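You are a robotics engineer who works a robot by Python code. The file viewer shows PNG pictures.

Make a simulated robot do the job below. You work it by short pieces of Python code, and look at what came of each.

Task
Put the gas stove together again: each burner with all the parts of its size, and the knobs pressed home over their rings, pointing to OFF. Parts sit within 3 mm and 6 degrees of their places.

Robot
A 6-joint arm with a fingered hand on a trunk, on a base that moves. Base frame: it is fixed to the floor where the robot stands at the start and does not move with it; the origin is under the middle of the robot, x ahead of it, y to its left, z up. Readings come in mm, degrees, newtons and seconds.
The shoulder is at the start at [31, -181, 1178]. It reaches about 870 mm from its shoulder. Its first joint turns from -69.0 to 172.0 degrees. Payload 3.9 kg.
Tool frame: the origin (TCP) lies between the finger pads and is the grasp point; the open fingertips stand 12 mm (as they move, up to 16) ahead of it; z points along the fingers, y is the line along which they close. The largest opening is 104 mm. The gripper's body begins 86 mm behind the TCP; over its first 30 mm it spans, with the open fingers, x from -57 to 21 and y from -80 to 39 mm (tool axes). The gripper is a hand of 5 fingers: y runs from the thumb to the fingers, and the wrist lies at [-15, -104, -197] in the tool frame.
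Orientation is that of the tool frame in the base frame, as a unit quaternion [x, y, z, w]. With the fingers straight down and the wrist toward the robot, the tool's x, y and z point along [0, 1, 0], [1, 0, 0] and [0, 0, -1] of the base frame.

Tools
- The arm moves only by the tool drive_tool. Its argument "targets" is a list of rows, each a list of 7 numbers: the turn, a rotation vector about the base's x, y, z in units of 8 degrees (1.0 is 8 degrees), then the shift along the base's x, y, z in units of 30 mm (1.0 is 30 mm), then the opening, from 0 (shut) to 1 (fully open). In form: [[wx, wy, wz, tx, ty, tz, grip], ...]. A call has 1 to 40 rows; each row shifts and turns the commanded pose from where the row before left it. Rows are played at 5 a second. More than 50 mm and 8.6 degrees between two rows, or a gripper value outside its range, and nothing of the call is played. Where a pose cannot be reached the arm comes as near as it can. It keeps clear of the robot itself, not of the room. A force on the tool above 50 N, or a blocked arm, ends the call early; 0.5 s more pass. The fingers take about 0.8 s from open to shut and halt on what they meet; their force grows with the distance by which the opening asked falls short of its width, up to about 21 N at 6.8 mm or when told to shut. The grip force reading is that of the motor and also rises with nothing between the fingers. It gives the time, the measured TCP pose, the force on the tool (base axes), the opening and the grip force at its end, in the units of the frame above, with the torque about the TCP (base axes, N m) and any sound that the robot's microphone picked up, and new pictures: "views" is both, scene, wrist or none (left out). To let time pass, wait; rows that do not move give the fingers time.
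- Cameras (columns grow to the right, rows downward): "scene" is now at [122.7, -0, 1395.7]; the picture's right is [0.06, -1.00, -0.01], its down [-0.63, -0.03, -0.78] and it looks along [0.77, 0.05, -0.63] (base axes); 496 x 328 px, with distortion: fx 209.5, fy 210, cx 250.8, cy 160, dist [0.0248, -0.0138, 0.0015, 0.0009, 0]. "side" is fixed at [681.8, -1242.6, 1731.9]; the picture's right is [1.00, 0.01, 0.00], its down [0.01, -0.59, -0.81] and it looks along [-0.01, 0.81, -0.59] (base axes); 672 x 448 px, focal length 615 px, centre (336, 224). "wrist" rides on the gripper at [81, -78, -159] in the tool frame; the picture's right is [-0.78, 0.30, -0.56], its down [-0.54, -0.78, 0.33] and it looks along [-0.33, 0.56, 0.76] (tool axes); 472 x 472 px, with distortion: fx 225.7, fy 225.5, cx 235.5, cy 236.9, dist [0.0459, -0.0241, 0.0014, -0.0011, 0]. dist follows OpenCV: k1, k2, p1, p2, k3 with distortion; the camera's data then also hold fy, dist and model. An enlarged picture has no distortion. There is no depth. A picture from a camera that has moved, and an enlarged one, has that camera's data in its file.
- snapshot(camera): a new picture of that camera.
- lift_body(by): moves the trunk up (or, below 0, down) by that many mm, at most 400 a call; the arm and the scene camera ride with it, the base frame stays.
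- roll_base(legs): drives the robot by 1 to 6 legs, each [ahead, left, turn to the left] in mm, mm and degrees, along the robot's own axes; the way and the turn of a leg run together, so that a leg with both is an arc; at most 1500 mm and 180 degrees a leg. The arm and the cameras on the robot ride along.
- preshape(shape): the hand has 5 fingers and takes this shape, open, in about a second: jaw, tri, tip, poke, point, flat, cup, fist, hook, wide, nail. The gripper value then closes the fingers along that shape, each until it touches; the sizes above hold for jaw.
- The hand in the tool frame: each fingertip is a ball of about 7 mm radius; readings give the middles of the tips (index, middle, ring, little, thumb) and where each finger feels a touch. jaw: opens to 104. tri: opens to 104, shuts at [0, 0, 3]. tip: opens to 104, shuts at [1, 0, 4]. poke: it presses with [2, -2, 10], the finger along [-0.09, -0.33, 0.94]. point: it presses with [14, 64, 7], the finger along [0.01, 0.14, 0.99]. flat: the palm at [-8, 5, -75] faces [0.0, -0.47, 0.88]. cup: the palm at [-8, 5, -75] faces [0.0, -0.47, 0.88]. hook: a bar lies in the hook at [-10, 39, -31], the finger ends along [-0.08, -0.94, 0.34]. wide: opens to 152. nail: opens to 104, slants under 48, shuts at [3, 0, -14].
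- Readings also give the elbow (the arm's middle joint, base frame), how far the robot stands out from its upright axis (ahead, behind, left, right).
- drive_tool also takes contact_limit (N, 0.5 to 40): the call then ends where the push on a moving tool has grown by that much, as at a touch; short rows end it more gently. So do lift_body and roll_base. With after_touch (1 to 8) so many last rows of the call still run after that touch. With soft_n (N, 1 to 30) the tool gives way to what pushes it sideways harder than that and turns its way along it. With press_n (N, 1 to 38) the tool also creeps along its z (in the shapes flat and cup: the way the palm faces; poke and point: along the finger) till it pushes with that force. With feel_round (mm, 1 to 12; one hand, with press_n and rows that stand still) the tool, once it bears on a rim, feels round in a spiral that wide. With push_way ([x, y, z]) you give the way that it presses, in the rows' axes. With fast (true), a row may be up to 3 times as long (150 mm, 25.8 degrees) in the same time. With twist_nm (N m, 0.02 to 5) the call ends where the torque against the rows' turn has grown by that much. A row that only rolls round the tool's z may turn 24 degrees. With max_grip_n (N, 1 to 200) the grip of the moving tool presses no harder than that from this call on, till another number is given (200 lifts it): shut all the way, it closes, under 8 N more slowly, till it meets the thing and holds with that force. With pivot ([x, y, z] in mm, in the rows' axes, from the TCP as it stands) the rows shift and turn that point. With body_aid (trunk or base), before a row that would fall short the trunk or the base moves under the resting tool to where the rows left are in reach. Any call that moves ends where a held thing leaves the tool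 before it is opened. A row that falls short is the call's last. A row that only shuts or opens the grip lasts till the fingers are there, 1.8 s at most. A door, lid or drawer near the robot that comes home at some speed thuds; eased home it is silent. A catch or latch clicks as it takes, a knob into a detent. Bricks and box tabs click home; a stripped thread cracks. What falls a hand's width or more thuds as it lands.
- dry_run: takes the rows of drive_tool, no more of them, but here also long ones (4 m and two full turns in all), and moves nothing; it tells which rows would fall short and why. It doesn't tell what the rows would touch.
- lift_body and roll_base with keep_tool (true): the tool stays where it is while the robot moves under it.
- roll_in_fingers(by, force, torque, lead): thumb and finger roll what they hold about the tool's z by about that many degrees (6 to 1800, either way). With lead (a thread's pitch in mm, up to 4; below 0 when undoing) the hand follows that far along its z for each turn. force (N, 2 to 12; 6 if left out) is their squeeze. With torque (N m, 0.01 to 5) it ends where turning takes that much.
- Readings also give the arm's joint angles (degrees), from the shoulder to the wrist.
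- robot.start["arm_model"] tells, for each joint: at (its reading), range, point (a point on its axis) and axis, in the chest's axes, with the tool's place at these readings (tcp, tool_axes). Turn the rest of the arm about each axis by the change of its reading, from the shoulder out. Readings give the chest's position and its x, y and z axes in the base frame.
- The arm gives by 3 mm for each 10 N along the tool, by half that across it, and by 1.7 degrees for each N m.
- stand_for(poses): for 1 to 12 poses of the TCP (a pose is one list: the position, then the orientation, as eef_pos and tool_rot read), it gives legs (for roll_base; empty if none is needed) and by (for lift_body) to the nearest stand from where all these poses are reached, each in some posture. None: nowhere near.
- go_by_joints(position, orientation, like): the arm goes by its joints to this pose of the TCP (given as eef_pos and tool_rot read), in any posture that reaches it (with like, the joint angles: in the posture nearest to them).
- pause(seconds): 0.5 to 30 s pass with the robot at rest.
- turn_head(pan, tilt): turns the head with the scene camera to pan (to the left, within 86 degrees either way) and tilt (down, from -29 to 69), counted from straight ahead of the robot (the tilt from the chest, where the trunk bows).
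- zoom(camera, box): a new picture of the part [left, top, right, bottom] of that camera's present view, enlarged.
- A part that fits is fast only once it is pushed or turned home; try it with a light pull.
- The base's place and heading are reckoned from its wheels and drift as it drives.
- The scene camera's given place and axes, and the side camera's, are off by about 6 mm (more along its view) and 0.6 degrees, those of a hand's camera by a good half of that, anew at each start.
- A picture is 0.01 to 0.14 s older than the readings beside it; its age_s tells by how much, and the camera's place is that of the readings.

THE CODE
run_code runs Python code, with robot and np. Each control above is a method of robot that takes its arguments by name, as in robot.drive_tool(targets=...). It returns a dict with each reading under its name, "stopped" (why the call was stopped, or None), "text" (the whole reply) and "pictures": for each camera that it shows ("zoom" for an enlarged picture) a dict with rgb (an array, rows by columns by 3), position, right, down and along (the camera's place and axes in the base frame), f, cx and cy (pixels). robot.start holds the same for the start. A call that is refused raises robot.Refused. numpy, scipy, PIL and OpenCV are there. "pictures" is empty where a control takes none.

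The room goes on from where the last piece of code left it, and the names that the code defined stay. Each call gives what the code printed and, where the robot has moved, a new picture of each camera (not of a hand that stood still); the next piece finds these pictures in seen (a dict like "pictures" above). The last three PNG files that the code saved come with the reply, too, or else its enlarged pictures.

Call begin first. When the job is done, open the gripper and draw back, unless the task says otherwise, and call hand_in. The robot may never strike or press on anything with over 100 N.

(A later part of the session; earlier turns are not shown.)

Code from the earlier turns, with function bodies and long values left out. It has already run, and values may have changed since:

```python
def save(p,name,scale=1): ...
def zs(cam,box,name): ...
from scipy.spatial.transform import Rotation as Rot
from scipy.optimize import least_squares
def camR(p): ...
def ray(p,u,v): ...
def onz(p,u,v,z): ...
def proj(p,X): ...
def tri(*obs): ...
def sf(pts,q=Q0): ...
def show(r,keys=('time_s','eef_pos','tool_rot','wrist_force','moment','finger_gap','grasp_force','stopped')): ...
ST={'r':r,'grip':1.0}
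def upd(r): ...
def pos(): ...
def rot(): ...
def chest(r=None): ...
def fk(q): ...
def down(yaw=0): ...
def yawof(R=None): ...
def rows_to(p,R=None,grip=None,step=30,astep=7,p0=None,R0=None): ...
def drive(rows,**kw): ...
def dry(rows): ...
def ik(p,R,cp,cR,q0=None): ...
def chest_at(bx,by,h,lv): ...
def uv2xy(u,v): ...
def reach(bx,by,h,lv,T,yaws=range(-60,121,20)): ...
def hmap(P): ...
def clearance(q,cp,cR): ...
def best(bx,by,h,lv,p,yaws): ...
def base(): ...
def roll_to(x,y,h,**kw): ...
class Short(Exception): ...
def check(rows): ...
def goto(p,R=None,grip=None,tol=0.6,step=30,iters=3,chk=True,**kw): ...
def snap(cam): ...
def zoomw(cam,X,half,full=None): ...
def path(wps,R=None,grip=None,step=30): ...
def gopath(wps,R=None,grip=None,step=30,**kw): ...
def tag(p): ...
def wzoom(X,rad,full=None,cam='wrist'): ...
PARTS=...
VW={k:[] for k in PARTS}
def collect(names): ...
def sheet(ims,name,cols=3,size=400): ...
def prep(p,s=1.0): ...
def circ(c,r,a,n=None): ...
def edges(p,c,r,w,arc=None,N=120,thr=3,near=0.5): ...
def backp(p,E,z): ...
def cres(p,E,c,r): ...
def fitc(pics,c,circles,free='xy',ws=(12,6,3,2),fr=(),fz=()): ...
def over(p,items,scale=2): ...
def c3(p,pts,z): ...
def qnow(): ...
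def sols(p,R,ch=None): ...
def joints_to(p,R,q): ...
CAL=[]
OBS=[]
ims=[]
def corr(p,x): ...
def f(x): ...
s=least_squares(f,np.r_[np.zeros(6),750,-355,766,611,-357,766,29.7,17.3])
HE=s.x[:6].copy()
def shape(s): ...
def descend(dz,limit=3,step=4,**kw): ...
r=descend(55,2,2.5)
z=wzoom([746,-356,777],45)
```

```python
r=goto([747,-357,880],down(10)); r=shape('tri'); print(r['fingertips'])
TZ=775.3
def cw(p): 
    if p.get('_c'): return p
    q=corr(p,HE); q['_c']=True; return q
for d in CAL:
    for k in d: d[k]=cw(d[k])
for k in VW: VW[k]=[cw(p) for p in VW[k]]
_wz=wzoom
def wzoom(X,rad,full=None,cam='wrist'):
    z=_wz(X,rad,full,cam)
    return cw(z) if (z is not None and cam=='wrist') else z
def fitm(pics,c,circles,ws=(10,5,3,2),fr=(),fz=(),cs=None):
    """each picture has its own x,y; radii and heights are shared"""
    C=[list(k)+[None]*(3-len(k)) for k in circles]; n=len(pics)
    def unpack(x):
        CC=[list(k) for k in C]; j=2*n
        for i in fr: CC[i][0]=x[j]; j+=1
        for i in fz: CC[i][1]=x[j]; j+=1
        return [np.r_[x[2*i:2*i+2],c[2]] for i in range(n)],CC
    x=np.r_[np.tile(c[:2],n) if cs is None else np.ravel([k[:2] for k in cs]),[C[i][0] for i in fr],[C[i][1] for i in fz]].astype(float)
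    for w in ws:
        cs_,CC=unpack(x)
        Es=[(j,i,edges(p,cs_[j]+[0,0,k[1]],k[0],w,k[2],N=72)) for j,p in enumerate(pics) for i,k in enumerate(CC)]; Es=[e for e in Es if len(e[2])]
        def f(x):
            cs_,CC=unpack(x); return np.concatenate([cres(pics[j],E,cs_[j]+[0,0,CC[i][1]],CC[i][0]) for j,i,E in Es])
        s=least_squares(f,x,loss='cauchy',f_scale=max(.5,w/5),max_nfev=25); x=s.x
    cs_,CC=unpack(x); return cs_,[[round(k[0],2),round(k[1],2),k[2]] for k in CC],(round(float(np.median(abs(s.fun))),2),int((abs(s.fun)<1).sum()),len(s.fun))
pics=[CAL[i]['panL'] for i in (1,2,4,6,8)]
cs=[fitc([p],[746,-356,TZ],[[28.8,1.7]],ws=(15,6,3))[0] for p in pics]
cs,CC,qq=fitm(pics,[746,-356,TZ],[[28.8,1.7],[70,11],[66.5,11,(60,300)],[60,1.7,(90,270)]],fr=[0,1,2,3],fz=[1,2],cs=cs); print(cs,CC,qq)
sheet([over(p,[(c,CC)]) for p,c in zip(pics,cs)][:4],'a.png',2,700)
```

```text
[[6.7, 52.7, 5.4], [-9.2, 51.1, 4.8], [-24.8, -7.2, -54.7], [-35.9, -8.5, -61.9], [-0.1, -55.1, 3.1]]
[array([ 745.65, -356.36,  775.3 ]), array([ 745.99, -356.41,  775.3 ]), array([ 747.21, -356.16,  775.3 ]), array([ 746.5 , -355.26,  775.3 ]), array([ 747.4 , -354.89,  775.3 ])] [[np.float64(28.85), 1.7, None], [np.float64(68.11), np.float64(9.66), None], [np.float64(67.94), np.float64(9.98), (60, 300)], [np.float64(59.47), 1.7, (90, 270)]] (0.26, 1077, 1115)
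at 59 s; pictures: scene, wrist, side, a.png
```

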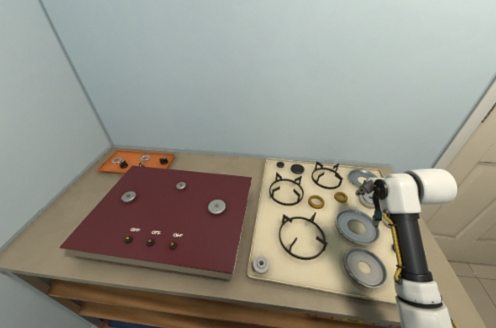

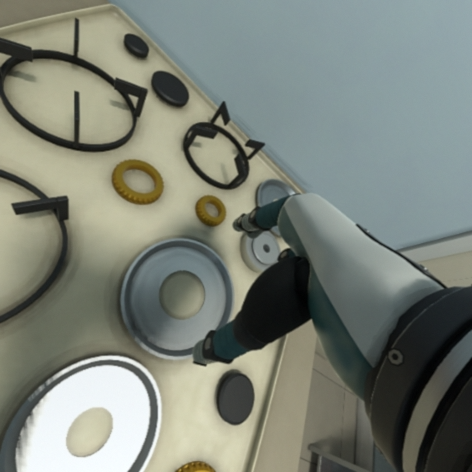

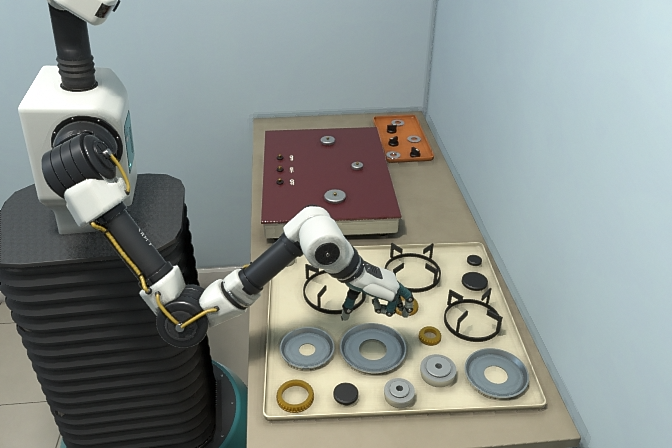

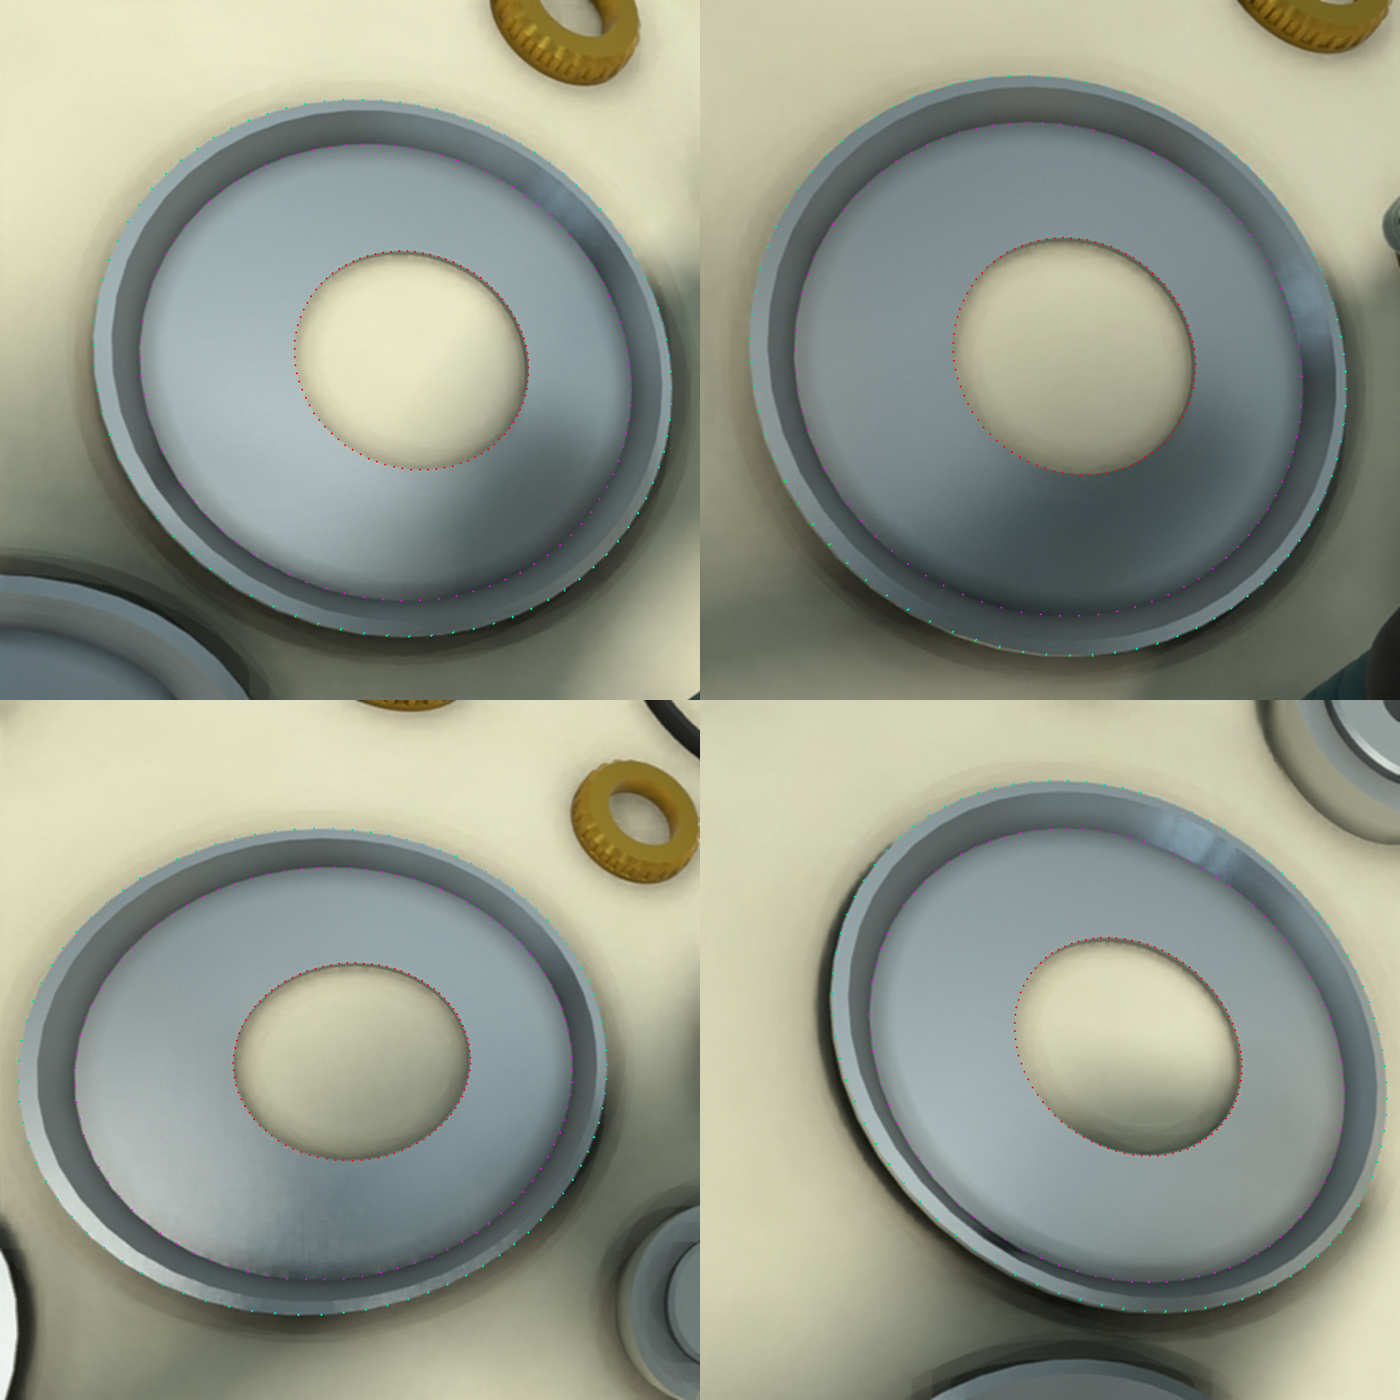

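```python
np.set_printoptions(legacy='1.25')
# calibrate the side camera crudely through the wrist-measured pan holes
for k in PARTS: PARTS[k]=(list(np.array(PARTS[k][0],float)+[-5,-10,17]),PARTS[k][1])
r=goto([690,-260,900],down(0)); f=snap('wrist')
zs_=[wzoom(*PARTS[n],full=f) for n in ['supL','supM','crM','headS']]
r=goto([760,-220,890],down(-10)); f=snap('wrist')
zs2=[wzoom(*PARTS[n],full=f) for n in ['supM','supS','crM','crS','capL','capS']]
sheet([zs_[0],zs2[0],zs2[1],zs2[2]],'a.png',2,708)
```

```text
at 76 s; pictures: scene, wrist, side, a.png
```

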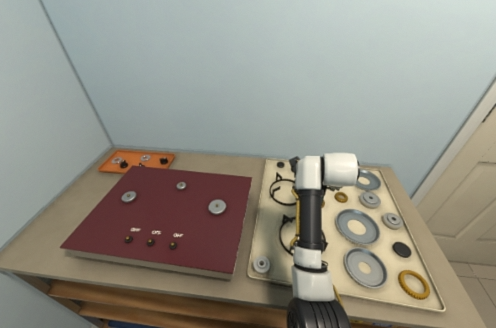

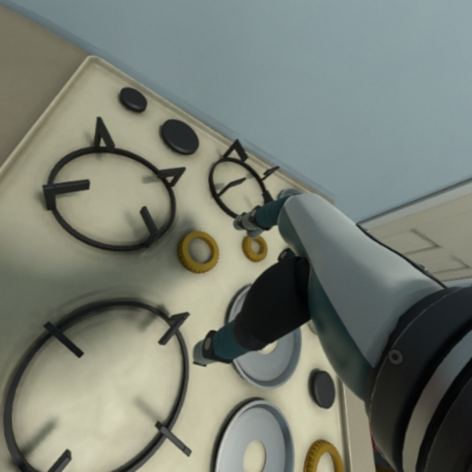

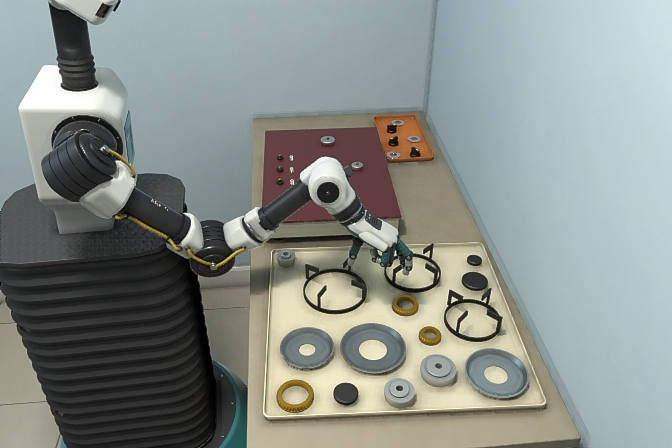

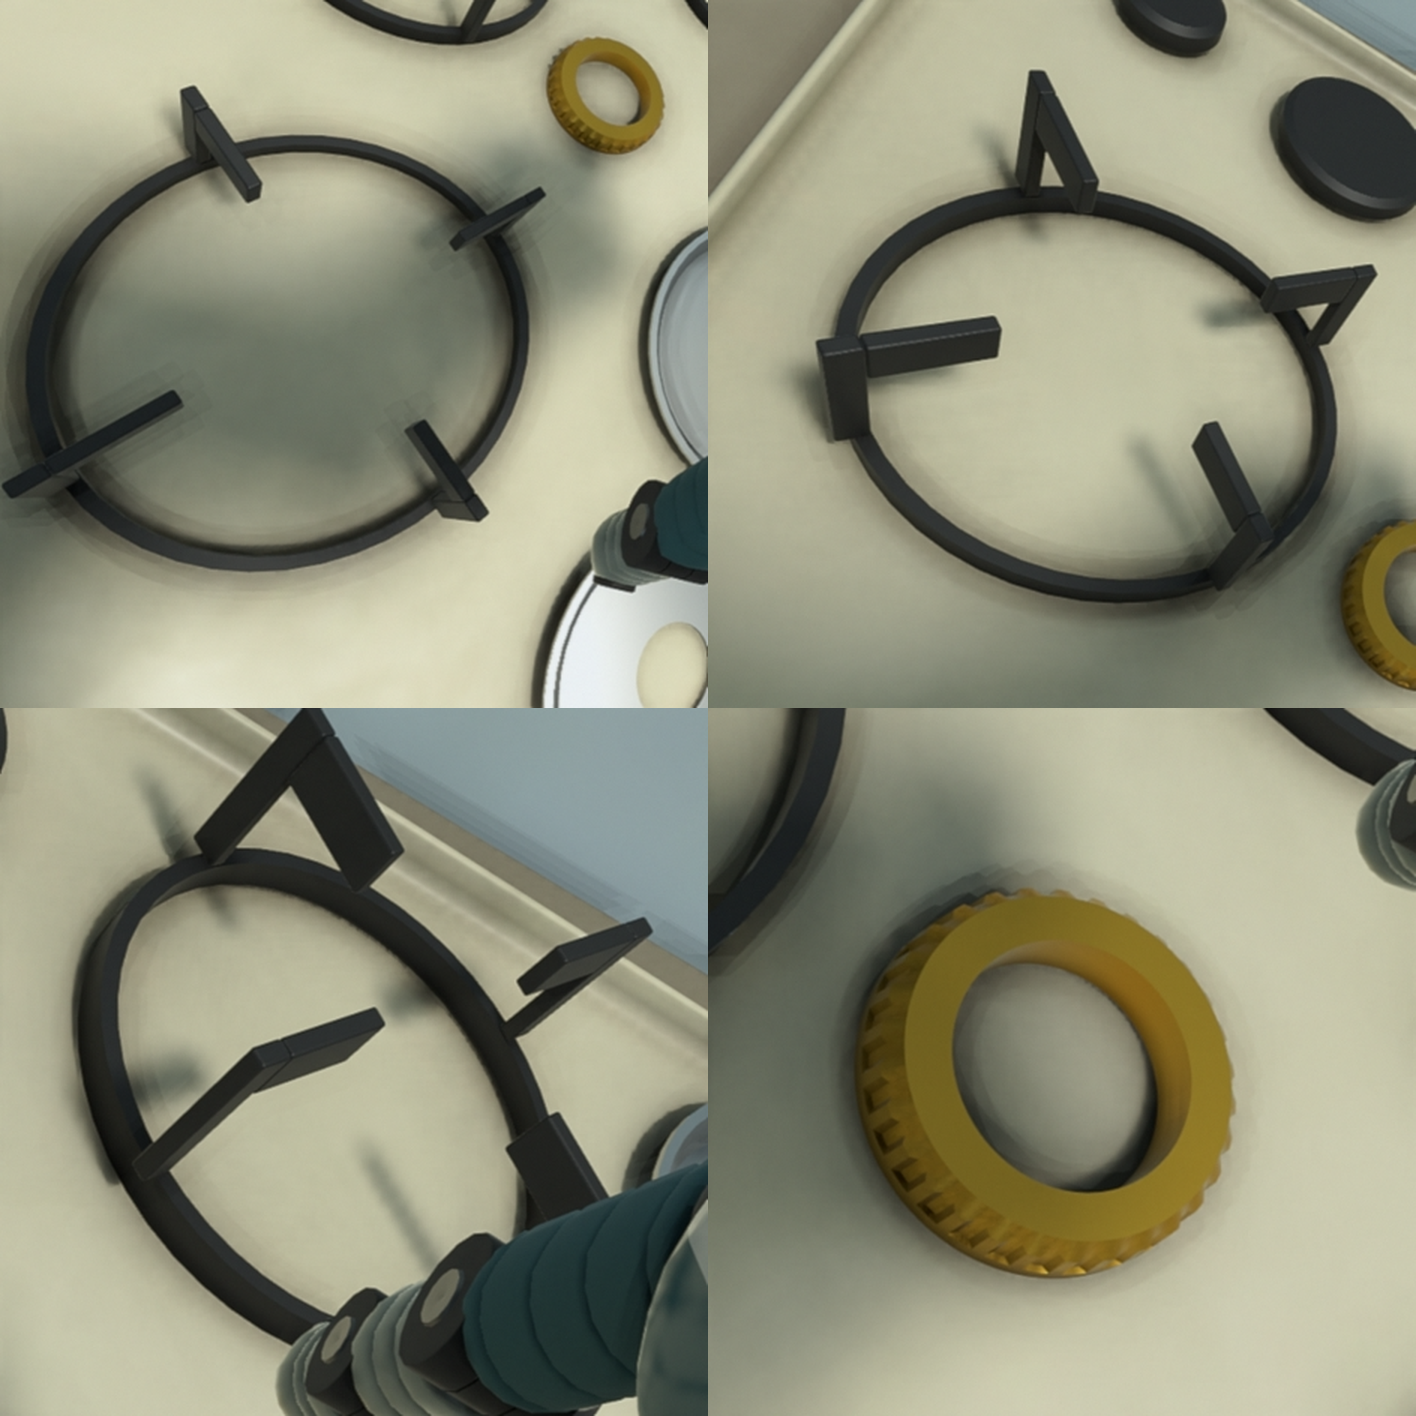

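```python
k=472/708
p=zs_[0]
print('L out',c3(p,np.array([[27,380],[290,135],[528,330],[260,571]])*k,TZ+6))
print('L in',c3(p,np.array([[50,370],[300,152],[514,330],[260,548]])*k,TZ+3))
cL,_=c3(p,np.array([[27,380],[290,135],[528,330],[260,571]])*k,TZ+6)
# prong tops: outer and inner ends; choose z so that the four are centred on the ring
outer=np.array([[190,90],[542,191],[483,514],[6,490]])*k; inner=np.array([[254,186],[455,239],[417,425],[178,395]])*k
for z in (30,36,42,48):
    print(z,c3(p,outer,TZ+z),c3(p,inner,TZ+z))
p=zs2[0]
oM=(np.array([[1037,72],[1374,269],[1263,542],[817,343]])-[708,0])*k; iM=(np.array([[1091,181],[1271,281],[1212,424],[997,319]])-[708,0])*k
csM=fitm([p],[853,-105,TZ],[[53,7,(90,270)],[53,0,(-60,60)],[49,7,(-80,80)],[49,0,(120,240)]],ws=(20,10,5,3),fr=[0,1,2,3],fz=[0,2]); print(csM)
for z in (30,36,42,48):
    print(z,c3(p,oM,TZ+z),c3(p,iM,TZ+z))
sheet([over(p,[(csM[0][0],csM[1])])],'a.png',1,900)
```

```text
L out (array([ 666.27, -178.9 ,  781.3 ]), 73.38284621040597)
L in (array([ 666.39, -178.78,  778.3 ]), 68.16694238332208)
30 (array([ 670.59, -178.77,  805.3 ]), 83.42832045299694) (array([ 669.67, -178.15,  805.3 ]), 45.76466916843581)
36 (array([ 669.18, -178.76,  811.3 ]), 81.474833338304) (array([ 668.28, -178.16,  811.3 ]), 44.69308231347575)
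42 (array([ 667.78, -178.75,  817.3 ]), 79.52134622360902) (array([ 666.9 , -178.16,  817.3 ]), 43.62149545851698)
48 (array([ 666.37, -178.74,  823.3 ]), 77.56785910891602) (array([ 665.51, -178.17,  823.3 ]), 42.54990860355832)
([array([ 858.83, -107.89,  775.3 ])], [[60.92, -9.37, (90, 270)], [62.09, 0, (-60, 60)], [60.46, -2.95, (-80, 80)], [54.29, 0, (120, 240)]], (0.6, 61, 91))
30 (array([ 865.14, -110.85,  805.3 ]), 78.02833207339609) (array([ 865.03, -110.37,  805.3 ]), 40.03972148154301)
36 (array([ 860.94, -111.2 ,  811.3 ]), 76.11608994235687) (array([ 860.83, -110.73,  811.3 ]), 39.05846710511525)
42 (array([ 856.73, -111.56,  817.3 ]), 74.20384781130377) (array([ 856.62, -111.1 ,  817.3 ]), 38.07721272867997)
48 (array([ 852.53, -111.91,  823.3 ]), 72.29160568026622) (array([ 852.42, -111.47,  823.3 ]), 37.09595835225627)
at 76 s; pictures: a.png
```

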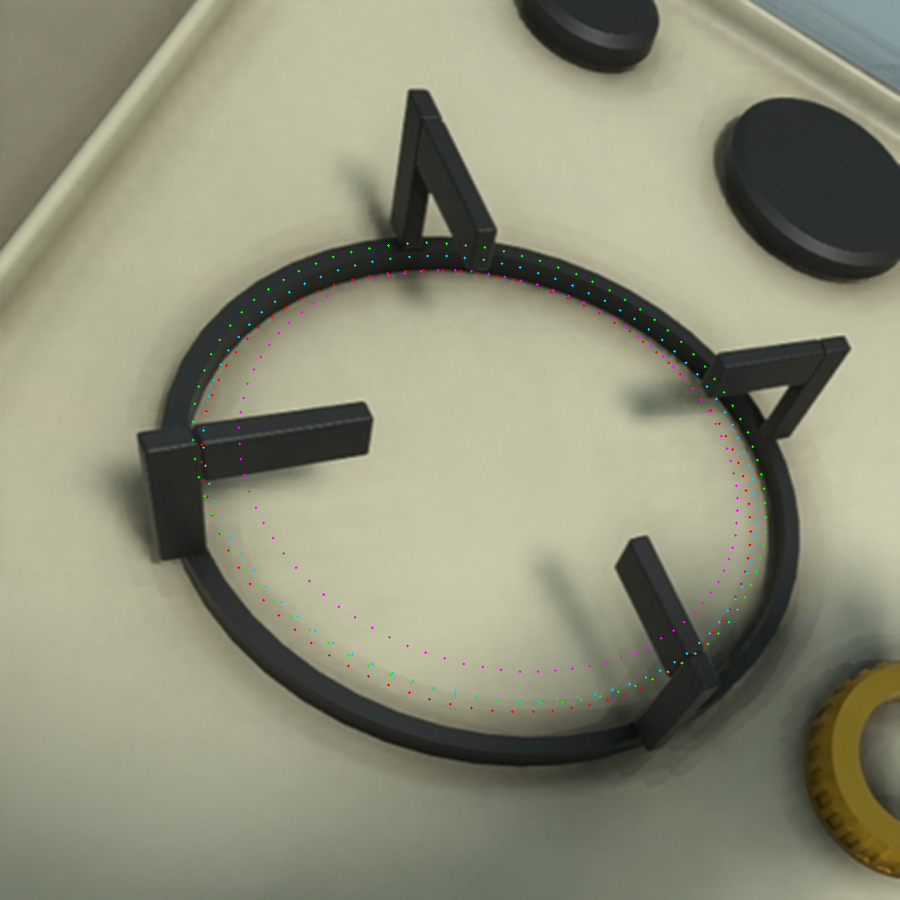

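```python
def supc(ri): return [[ri+4,7,(100,260)],[ri+4,0,(-50,50)],[ri,7,(-70,70)],[ri,0,(130,230)]]
ims=[]
for p,c,ri in [(VW['supL'][0],[667,-178,TZ],69.5),(zs2[0],[854,-111,TZ],63.5),(VW['supM'][1],[854,-111,TZ],63.5),(zs2[1],[968,-272,TZ],57.5)]:
    cc,_,_=fitc([p],c,supc(ri),ws=(14,8,4))
    cs,CC,qq=fitm([p],cc,supc(ri),ws=(4,3,2),fr=[0,1,2,3]); print(cs,CC,qq)
    ims.append(over(p,[(cs[0],CC)]))
sheet(ims,'a.png',2,750)
```

```text
[array([ 665.63, -178.21,  775.3 ])] [[73.04, 7, (100, 260)], [73.54, 0, (-50, 50)], [69.14, 7, (-70, 70)], [68.54, 0, (130, 230)]] (0.21, 98, 99)
[array([ 850.97, -111.94,  775.3 ])] [[67.44, 7, (100, 260)], [68.33, 0, (-50, 50)], [63.66, 7, (-70, 70)], [62.72, 0, (130, 230)]] (0.23, 93, 95)
[array([ 850.44, -110.79,  775.3 ])] [[67.78, 7, (100, 260)], [68.86, 0, (-50, 50)], [63.29, 7, (-70, 70)], [61.46, 0, (130, 230)]] (0.25, 82, 85)
[array([ 968.93, -272.54,  775.3 ])] [[62.12, 7, (100, 260)], [61.9, 0, (-50, 50)], [58.09, 7, (-70, 70)], [55.59, 0, (130, 230)]] (0.23, 58, 67)
at 76 s; pictures: a.png
```

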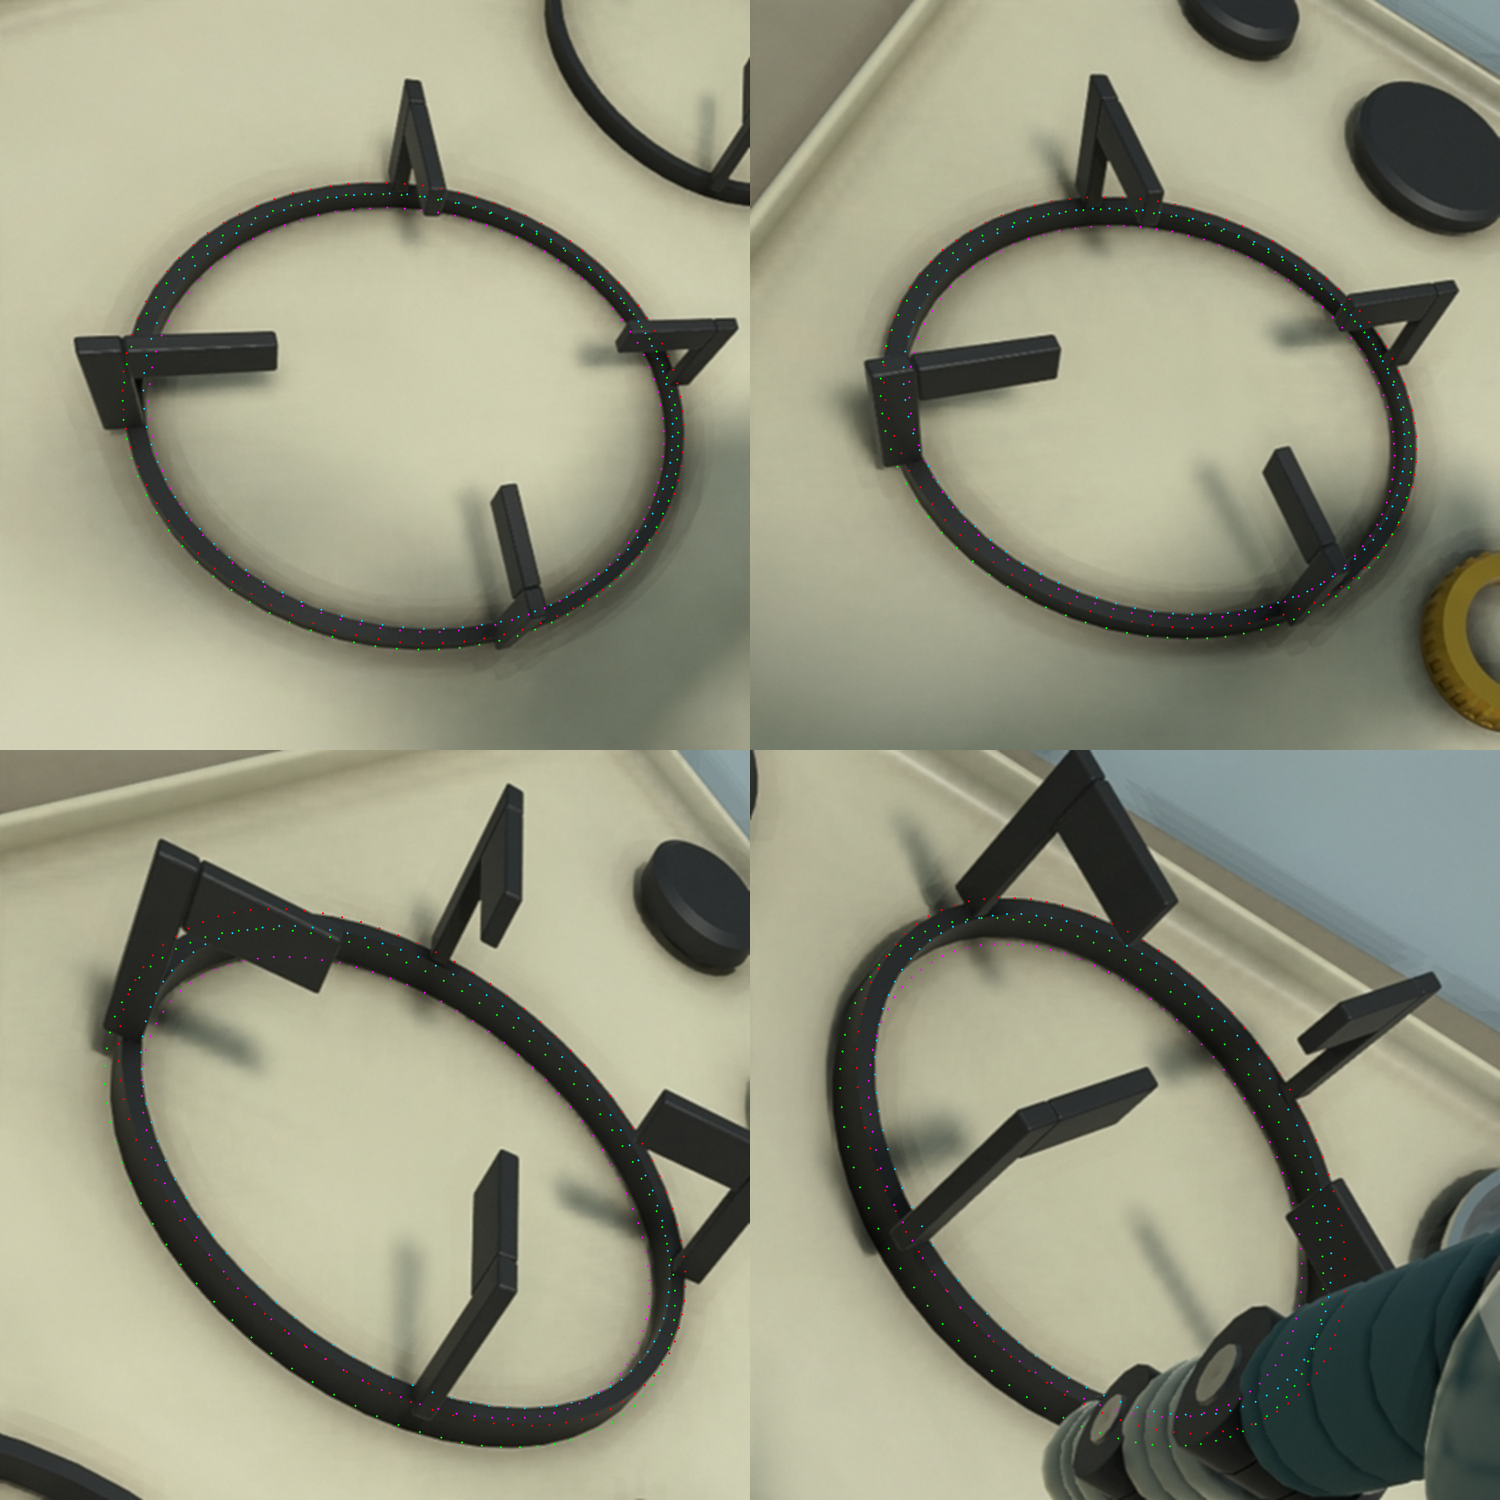

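```python
r=goto([740,-360,900],down(10))
def setgrip(g,n=1,**kw):
    r=upd(robot.drive_tool(targets=[[0,0,0,0,0,0,float(g)]]*n,**kw)); ST['grip']=float(g); return r
FT={}
for s,gs in [('wide',[1,.95,.9,.85,.8,.75,.7]),('tri',[1,.8,.7,.6,.5,.4,.3,.2,.1,0]),('nail',[1,.6,.5,.45,.4,.35,.3,.25,.2,.1]),('tip',[1,.5,.3,.2,.1,0])]:
    shape(s); FT[s]=[]
    for g in gs:
        r=setgrip(g,2); FT[s].append((g,r['finger_gap'],np.array(r['fingertips']))); print(s,g,r['finger_gap'],r['grasp_force'],r['fingertips'])
        if (s,g) in [('wide',1),('wide',.8),('tri',.5),('nail',.4)]: FT[(s,g)]=(snap('wrist'),robot.zoom(camera='side',box=[280,220,460,340])['pictures']['zoom'])
ks=[('wide',1),('wide',.8),('tri',.5),('nail',.4)]
sheet([FT[k][0] for k in ks],'a.png',2,600); sheet([FT[k][1] for k in ks],'b.png',2,672)
```

```text
wide 1 151.7 0.1 [[6.6, 82.7, -14.3], [-10.6, 83.7, -13.6], [-28.2, 84.3, -16.7], [-46.2, 77.0, -37.1], [0.1, -82.9, -15.3]]
wide 0.95 144.4 0.1 [[5.3, 77.8, -9.4], [-10.5, 79.1, -10.5], [-27.3, 79.7, -13.5], [-45.6, 74.8, -34.6], [-0.2, -76.8, -9.7]]
wide 0.9 135.3 0.0 [[5.2, 70.6, -6.9], [-11.0, 73.8, -7.0], [-28.4, 75.5, -10.4], [-43.9, 72.0, -32.8], [0.3, -69.8, -3.7]]
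wide 0.85 129.3 0.0 [[6.4, 71.6, -5.5], [-10.8, 72.0, -3.3], [-28.0, 71.6, -7.0], [-42.9, 67.2, -26.7], [-0.3, -72.2, -4.4]]
wide 0.8 120.8 0.1 [[6.0, 67.8, -2.0], [-10.9, 68.0, -1.0], [-28.2, 68.1, -4.7], [-43.0, 65.2, -24.4], [0.5, -67.6, -3.1]]
wide 0.75 115.3 0.2 [[5.4, 63.2, 0.0], [-11.4, 63.9, 1.7], [-28.6, 64.8, -3.2], [-42.9, 62.6, -23.1], [0.3, -63.8, -1.4]]
wide 0.7 100.4 0.1 [[6.0, 59.5, 2.1], [-10.5, 59.6, 2.2], [-26.7, 60.4, -1.3], [-42.3, 57.5, -18.2], [0.6, -58.4, 2.5]]
tri 1 98.8 0.0 [[8.9, 59.5, 3.1], [-8.7, 59.2, 3.5], [-25.4, -7.4, -55.5], [-37.3, -8.5, -61.9], [0.6, -58.4, 2.5]]
tri 0.8 83.2 0.0 [[8.5, 48.8, 4.3], [-8.9, 49.3, 3.9], [-25.4, -7.4, -55.5], [-37.3, -8.5, -61.9], [-0.4, -49.7, 2.6]]
tri 0.7 72.5 0.0 [[8.9, 43.8, 3.8], [-9.1, 42.1, 3.8], [-25.4, -7.4, -55.5], [-37.3, -8.5, -61.9], [0.2, -43.9, 3.1]]
tri 0.6 62.1 0.1 [[8.8, 37.4, 4.1], [-9.0, 39.1, 3.4], [-25.4, -7.4, -55.5], [-36.3, -7.7, -62.3], [0.9, -39.2, 2.5]]
tri 0.5 51.6 0.0 [[8.6, 32.7, 4.1], [-8.8, 33.2, 4.0], [-24.7, -6.5, -56.2], [-37.3, -8.7, -61.5], [0.5, -34.1, 3.8]]
tri 0.4 39.8 0.1 [[9.0, 26.9, 4.3], [-9.0, 28.1, 3.3], [-25.4, -7.1, -54.8], [-37.1, -7.7, -61.5], [-0.3, -29.1, 2.6]]
tri 0.3 30.7 0.1 [[9.6, 23.6, 4.4], [-8.8, 23.3, 3.8], [-24.7, -7.1, -56.4], [-35.7, -7.9, -61.9], [0.6, -23.0, 2.6]]
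tri 0.2 18.5 0.1 [[9.3, 17.0, 3.8], [-8.6, 16.3, 5.0], [-25.0, -6.6, -54.9], [-36.7, -8.7, -61.1], [0.3, -18.3, 3.2]]
tri 0.1 12.5 0.0 [[9.4, 11.8, 4.3], [-9.3, 12.1, 2.8], [-25.0, -6.6, -54.9], [-36.6, -8.0, -61.7], [0.1, -11.1, 2.7]]
tri 0 0.0 21.0 [[9.6, 2.4, 3.8], [-11.4, 0.0, 0.5], [-25.6, -7.2, -59.3], [-36.6, -8.4, -65.2], [0.1, 2.6, -0.4]]
nail 1 103.9 0.0 [[0.2, 58.1, 2.9], [-8.9, -4.5, -46.9], [-25.2, -7.8, -55.9], [-35.8, -9.0, -62.6], [0.2, -59.2, 1.7]]
nail 0.6 61.7 0.2 [[-0.4, 37.0, -3.0], [-8.9, -4.5, -46.9], [-24.6, -7.5, -55.3], [-36.4, -7.7, -62.0], [0.4, -39.0, -4.4]]
nail 0.5 51.7 0.0 [[0.0, 32.6, -11.0], [-8.6, -2.3, -46.6], [-24.6, -7.5, -55.3], [-36.4, -7.7, -62.0], [-0.4, -33.7, -12.7]]
nail 0.45 44.6 0.0 [[1.2, 30.0, -14.4], [-9.3, -5.2, -46.8], [-25.3, -6.9, -55.8], [-36.8, -8.4, -61.8], [0.8, -31.5, -13.8]]
nail 0.4 42.3 0.1 [[0.4, 28.0, -14.9], [-8.9, -4.0, -47.9], [-25.3, -6.9, -55.8], [-36.0, -7.7, -61.7], [1.0, -27.8, -15.4]]
nail 0.35 35.9 0.1 [[2.6, 24.8, -13.8], [-8.9, -4.0, -47.9], [-24.7, -6.8, -55.7], [-36.6, -9.1, -61.9], [2.4, -26.2, -14.5]]
nail 0.3 31.1 0.0 [[2.1, 23.3, -13.2], [-9.2, -4.0, -47.1], [-24.7, -6.8, -55.7], [-36.5, -8.2, -61.3], [2.2, -24.0, -15.2]]
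nail 0.25 25.5 0.0 [[1.5, 20.2, -14.4], [-9.2, -4.0, -47.1], [-24.8, -7.1, -55.3], [-36.6, -8.6, -61.6], [2.7, -21.3, -15.0]]
nail 0.2 20.6 0.0 [[2.9, 17.7, -13.7], [-9.2, -4.0, -47.1], [-25.0, -7.1, -55.0], [-35.5, -7.6, -61.8], [2.6, -18.8, -15.4]]
nail 0.1 10.7 0.1 [[2.5, 12.9, -14.1], [-9.2, -4.0, -47.1], [-25.0, -7.1, -55.0], [-36.8, -8.1, -61.3], [1.6, -12.8, -14.8]]
tip 1 91.6 0.0 [[-0.1, 58.1, 2.2], [-9.2, -4.0, -47.1], [-25.0, -7.1, -55.0], [-36.8, -8.1, -61.3], [0.0, -59.3, 1.5]]
tip 0.5 50.8 0.0 [[-0.3, 33.4, 3.6], [-9.2, -4.0, -47.1], [-25.0, -7.1, -55.0], [-36.3, -7.7, -61.5], [-0.1, -34.3, 3.3]]
tip 0.3 33.1 0.1 [[1.8, 22.0, 3.9], [-9.2, -4.0, -47.1], [-25.0, -7.1, -55.0], [-36.4, -7.6, -61.2], [-0.1, -23.5, 2.1]]
tip 0.2 20.4 0.0 [[1.0, 16.6, 4.6], [-8.6, -4.0, -48.1], [-24.6, -7.5, -55.4], [-35.7, -7.6, -61.9], [0.4, -16.8, 2.6]]
tip 0.1 10.1 0.2 [[1.0, 10.2, 4.3], [-8.6, -4.0, -48.1], [-24.6, -7.5, -55.4], [-35.7, -7.6, -61.9], [-0.2, -12.6, 3.4]]
tip 0 0.0 20.6 [[2.1, 2.7, 3.9], [-8.1, -4.5, -52.2], [-25.5, -7.3, -59.7], [-35.7, -8.0, -65.5], [-3.3, -2.6, 1.5]]
at 125 s; pictures: scene, wrist, side, a.png, b.png
```

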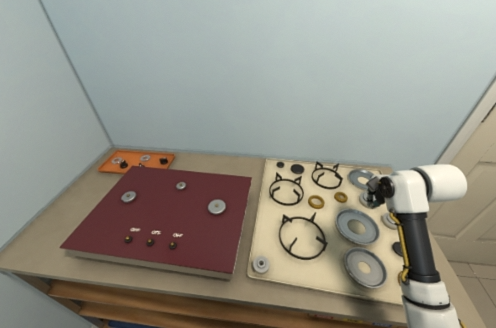

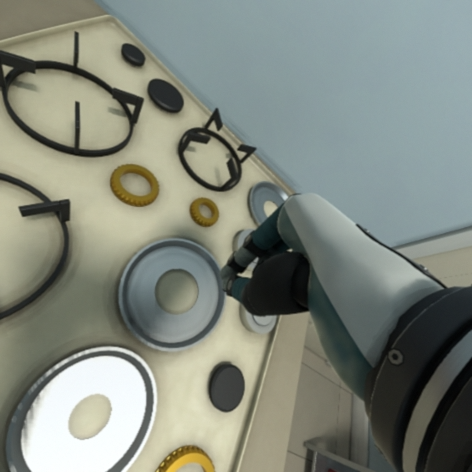

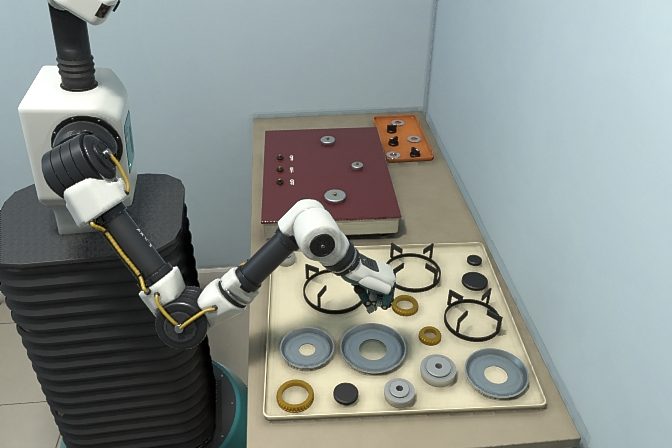

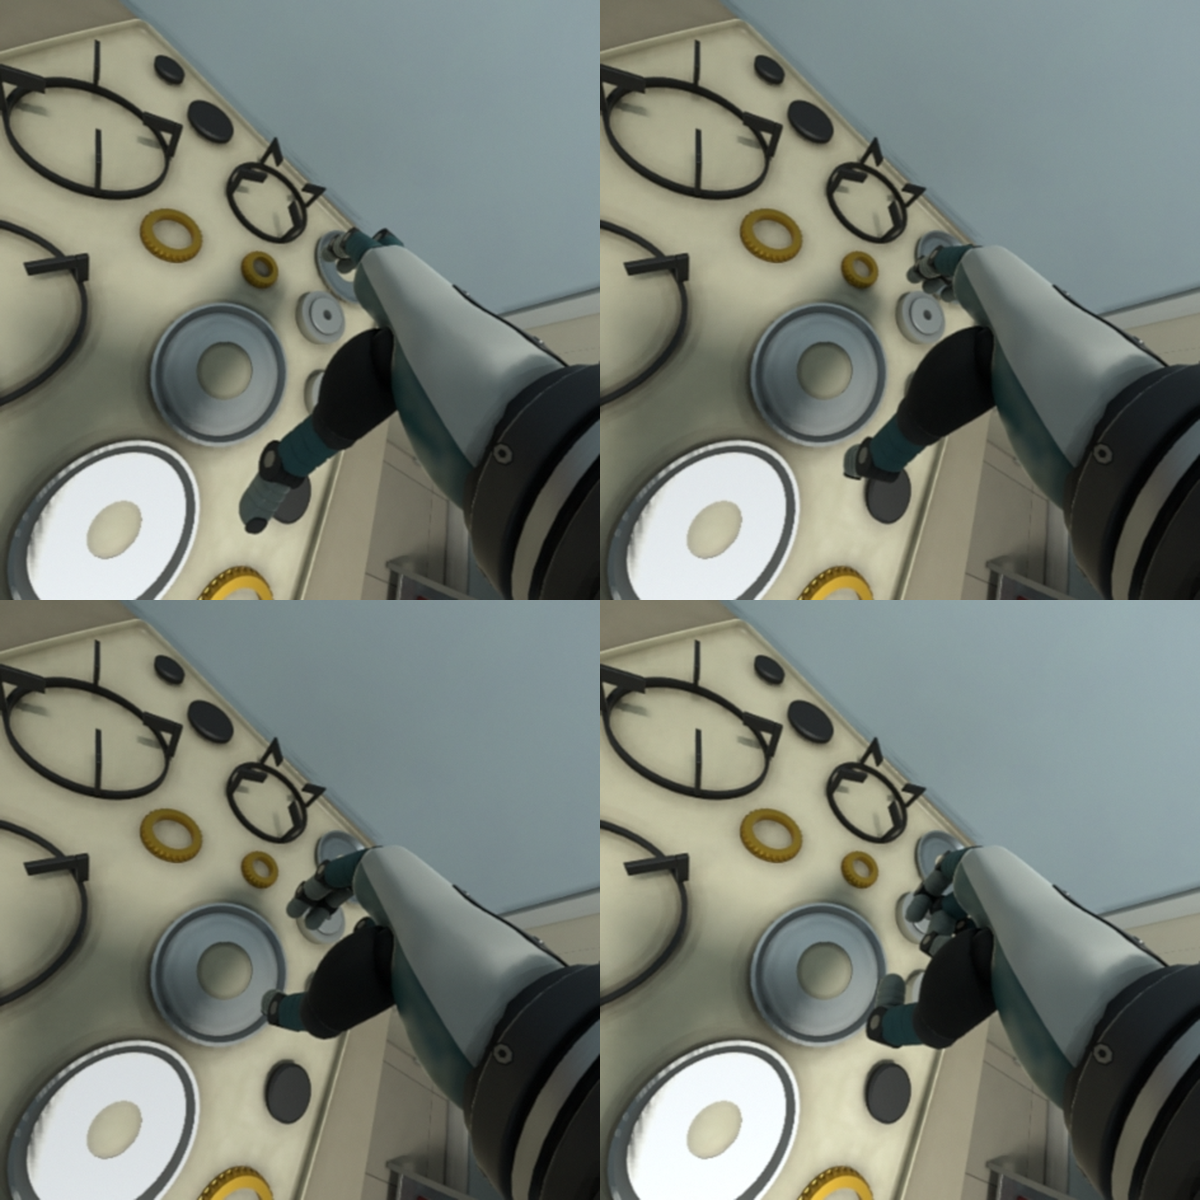

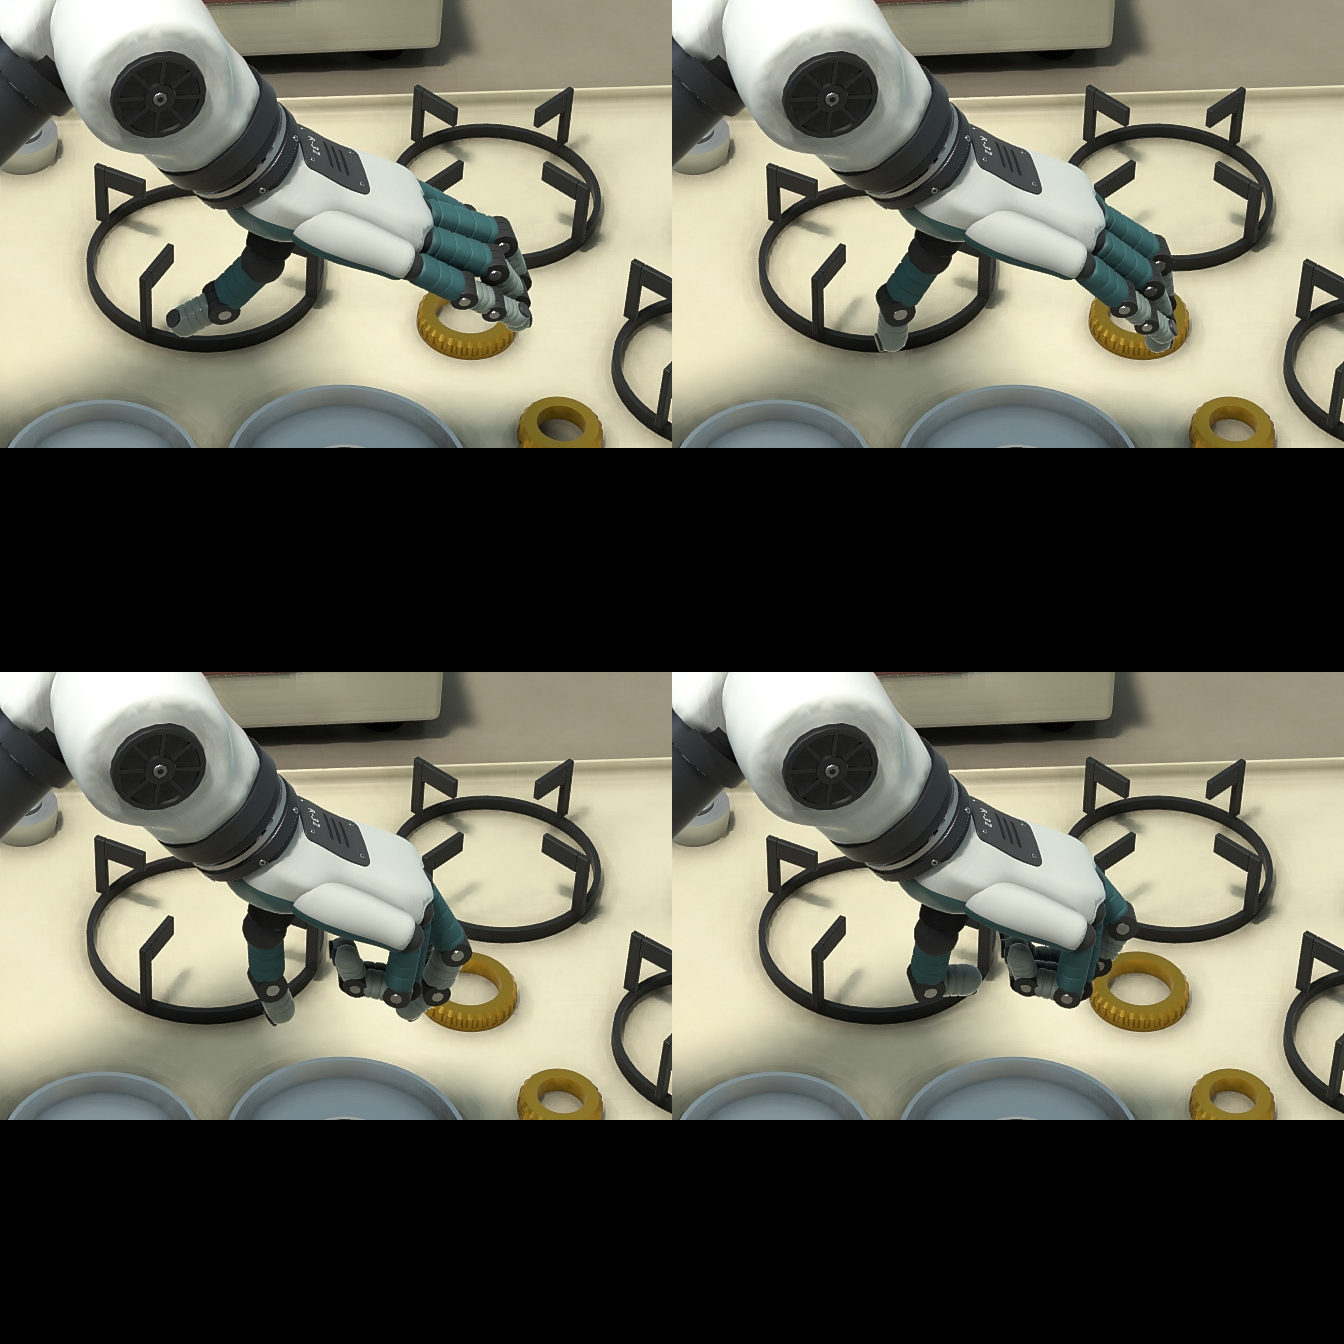

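```python
shape('wide')
sheet([CAL[4]['headL'],CAL[4]['headM'],CAL[7]['headL'],CAL[2]['capM'],CAL[4]['capM'],CAL[7]['capL'],CAL[3]['crL'],CAL[7]['crS'],CAL[5]['crM']],'a.png',3,472)
```

```text
Traceback (most recent call last):
  File "code26", line 3, in <module>
    sheet([CAL[4]['headL'],CAL[4]['headM'],CAL[7]['headL'],CAL[2]['capM'],CAL[4]['capM'],CAL[7]['capL'],CAL[3]['crL'],CAL[7]['crS'],CAL[5]['crM']],'a.png',3,472)
                                                                                                                                    ~~~~~~^^^^^^^
KeyError: 'crM'
at 126 s; pictures: scene, wrist, side
```

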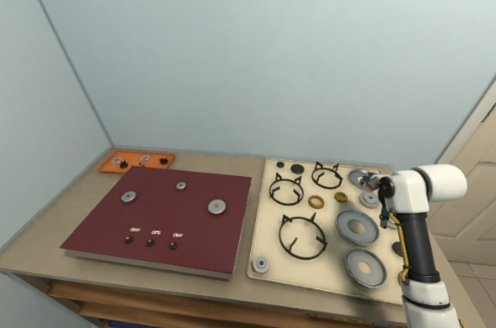

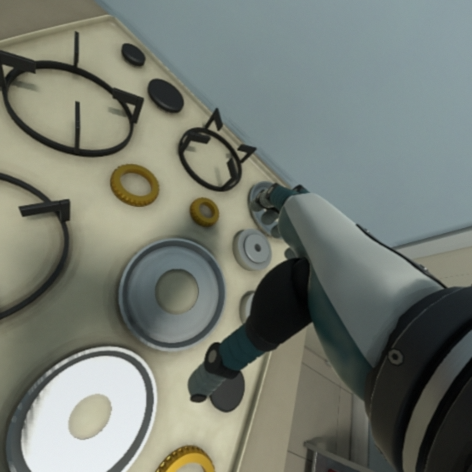

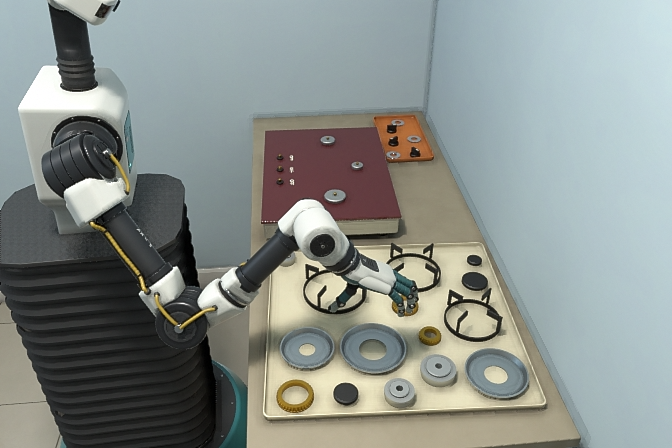

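```python
V9=[CAL[4]['headL'],CAL[4]['headM'],CAL[7]['headL'],CAL[2]['capM'],CAL[4]['capM'],CAL[7]['capL'],CAL[3]['crL'],CAL[7]['crS'],CAL[1]['crM']]
sheet(V9,'a.png',3,472)
```

```text
at 126 s; pictures: a.png
```

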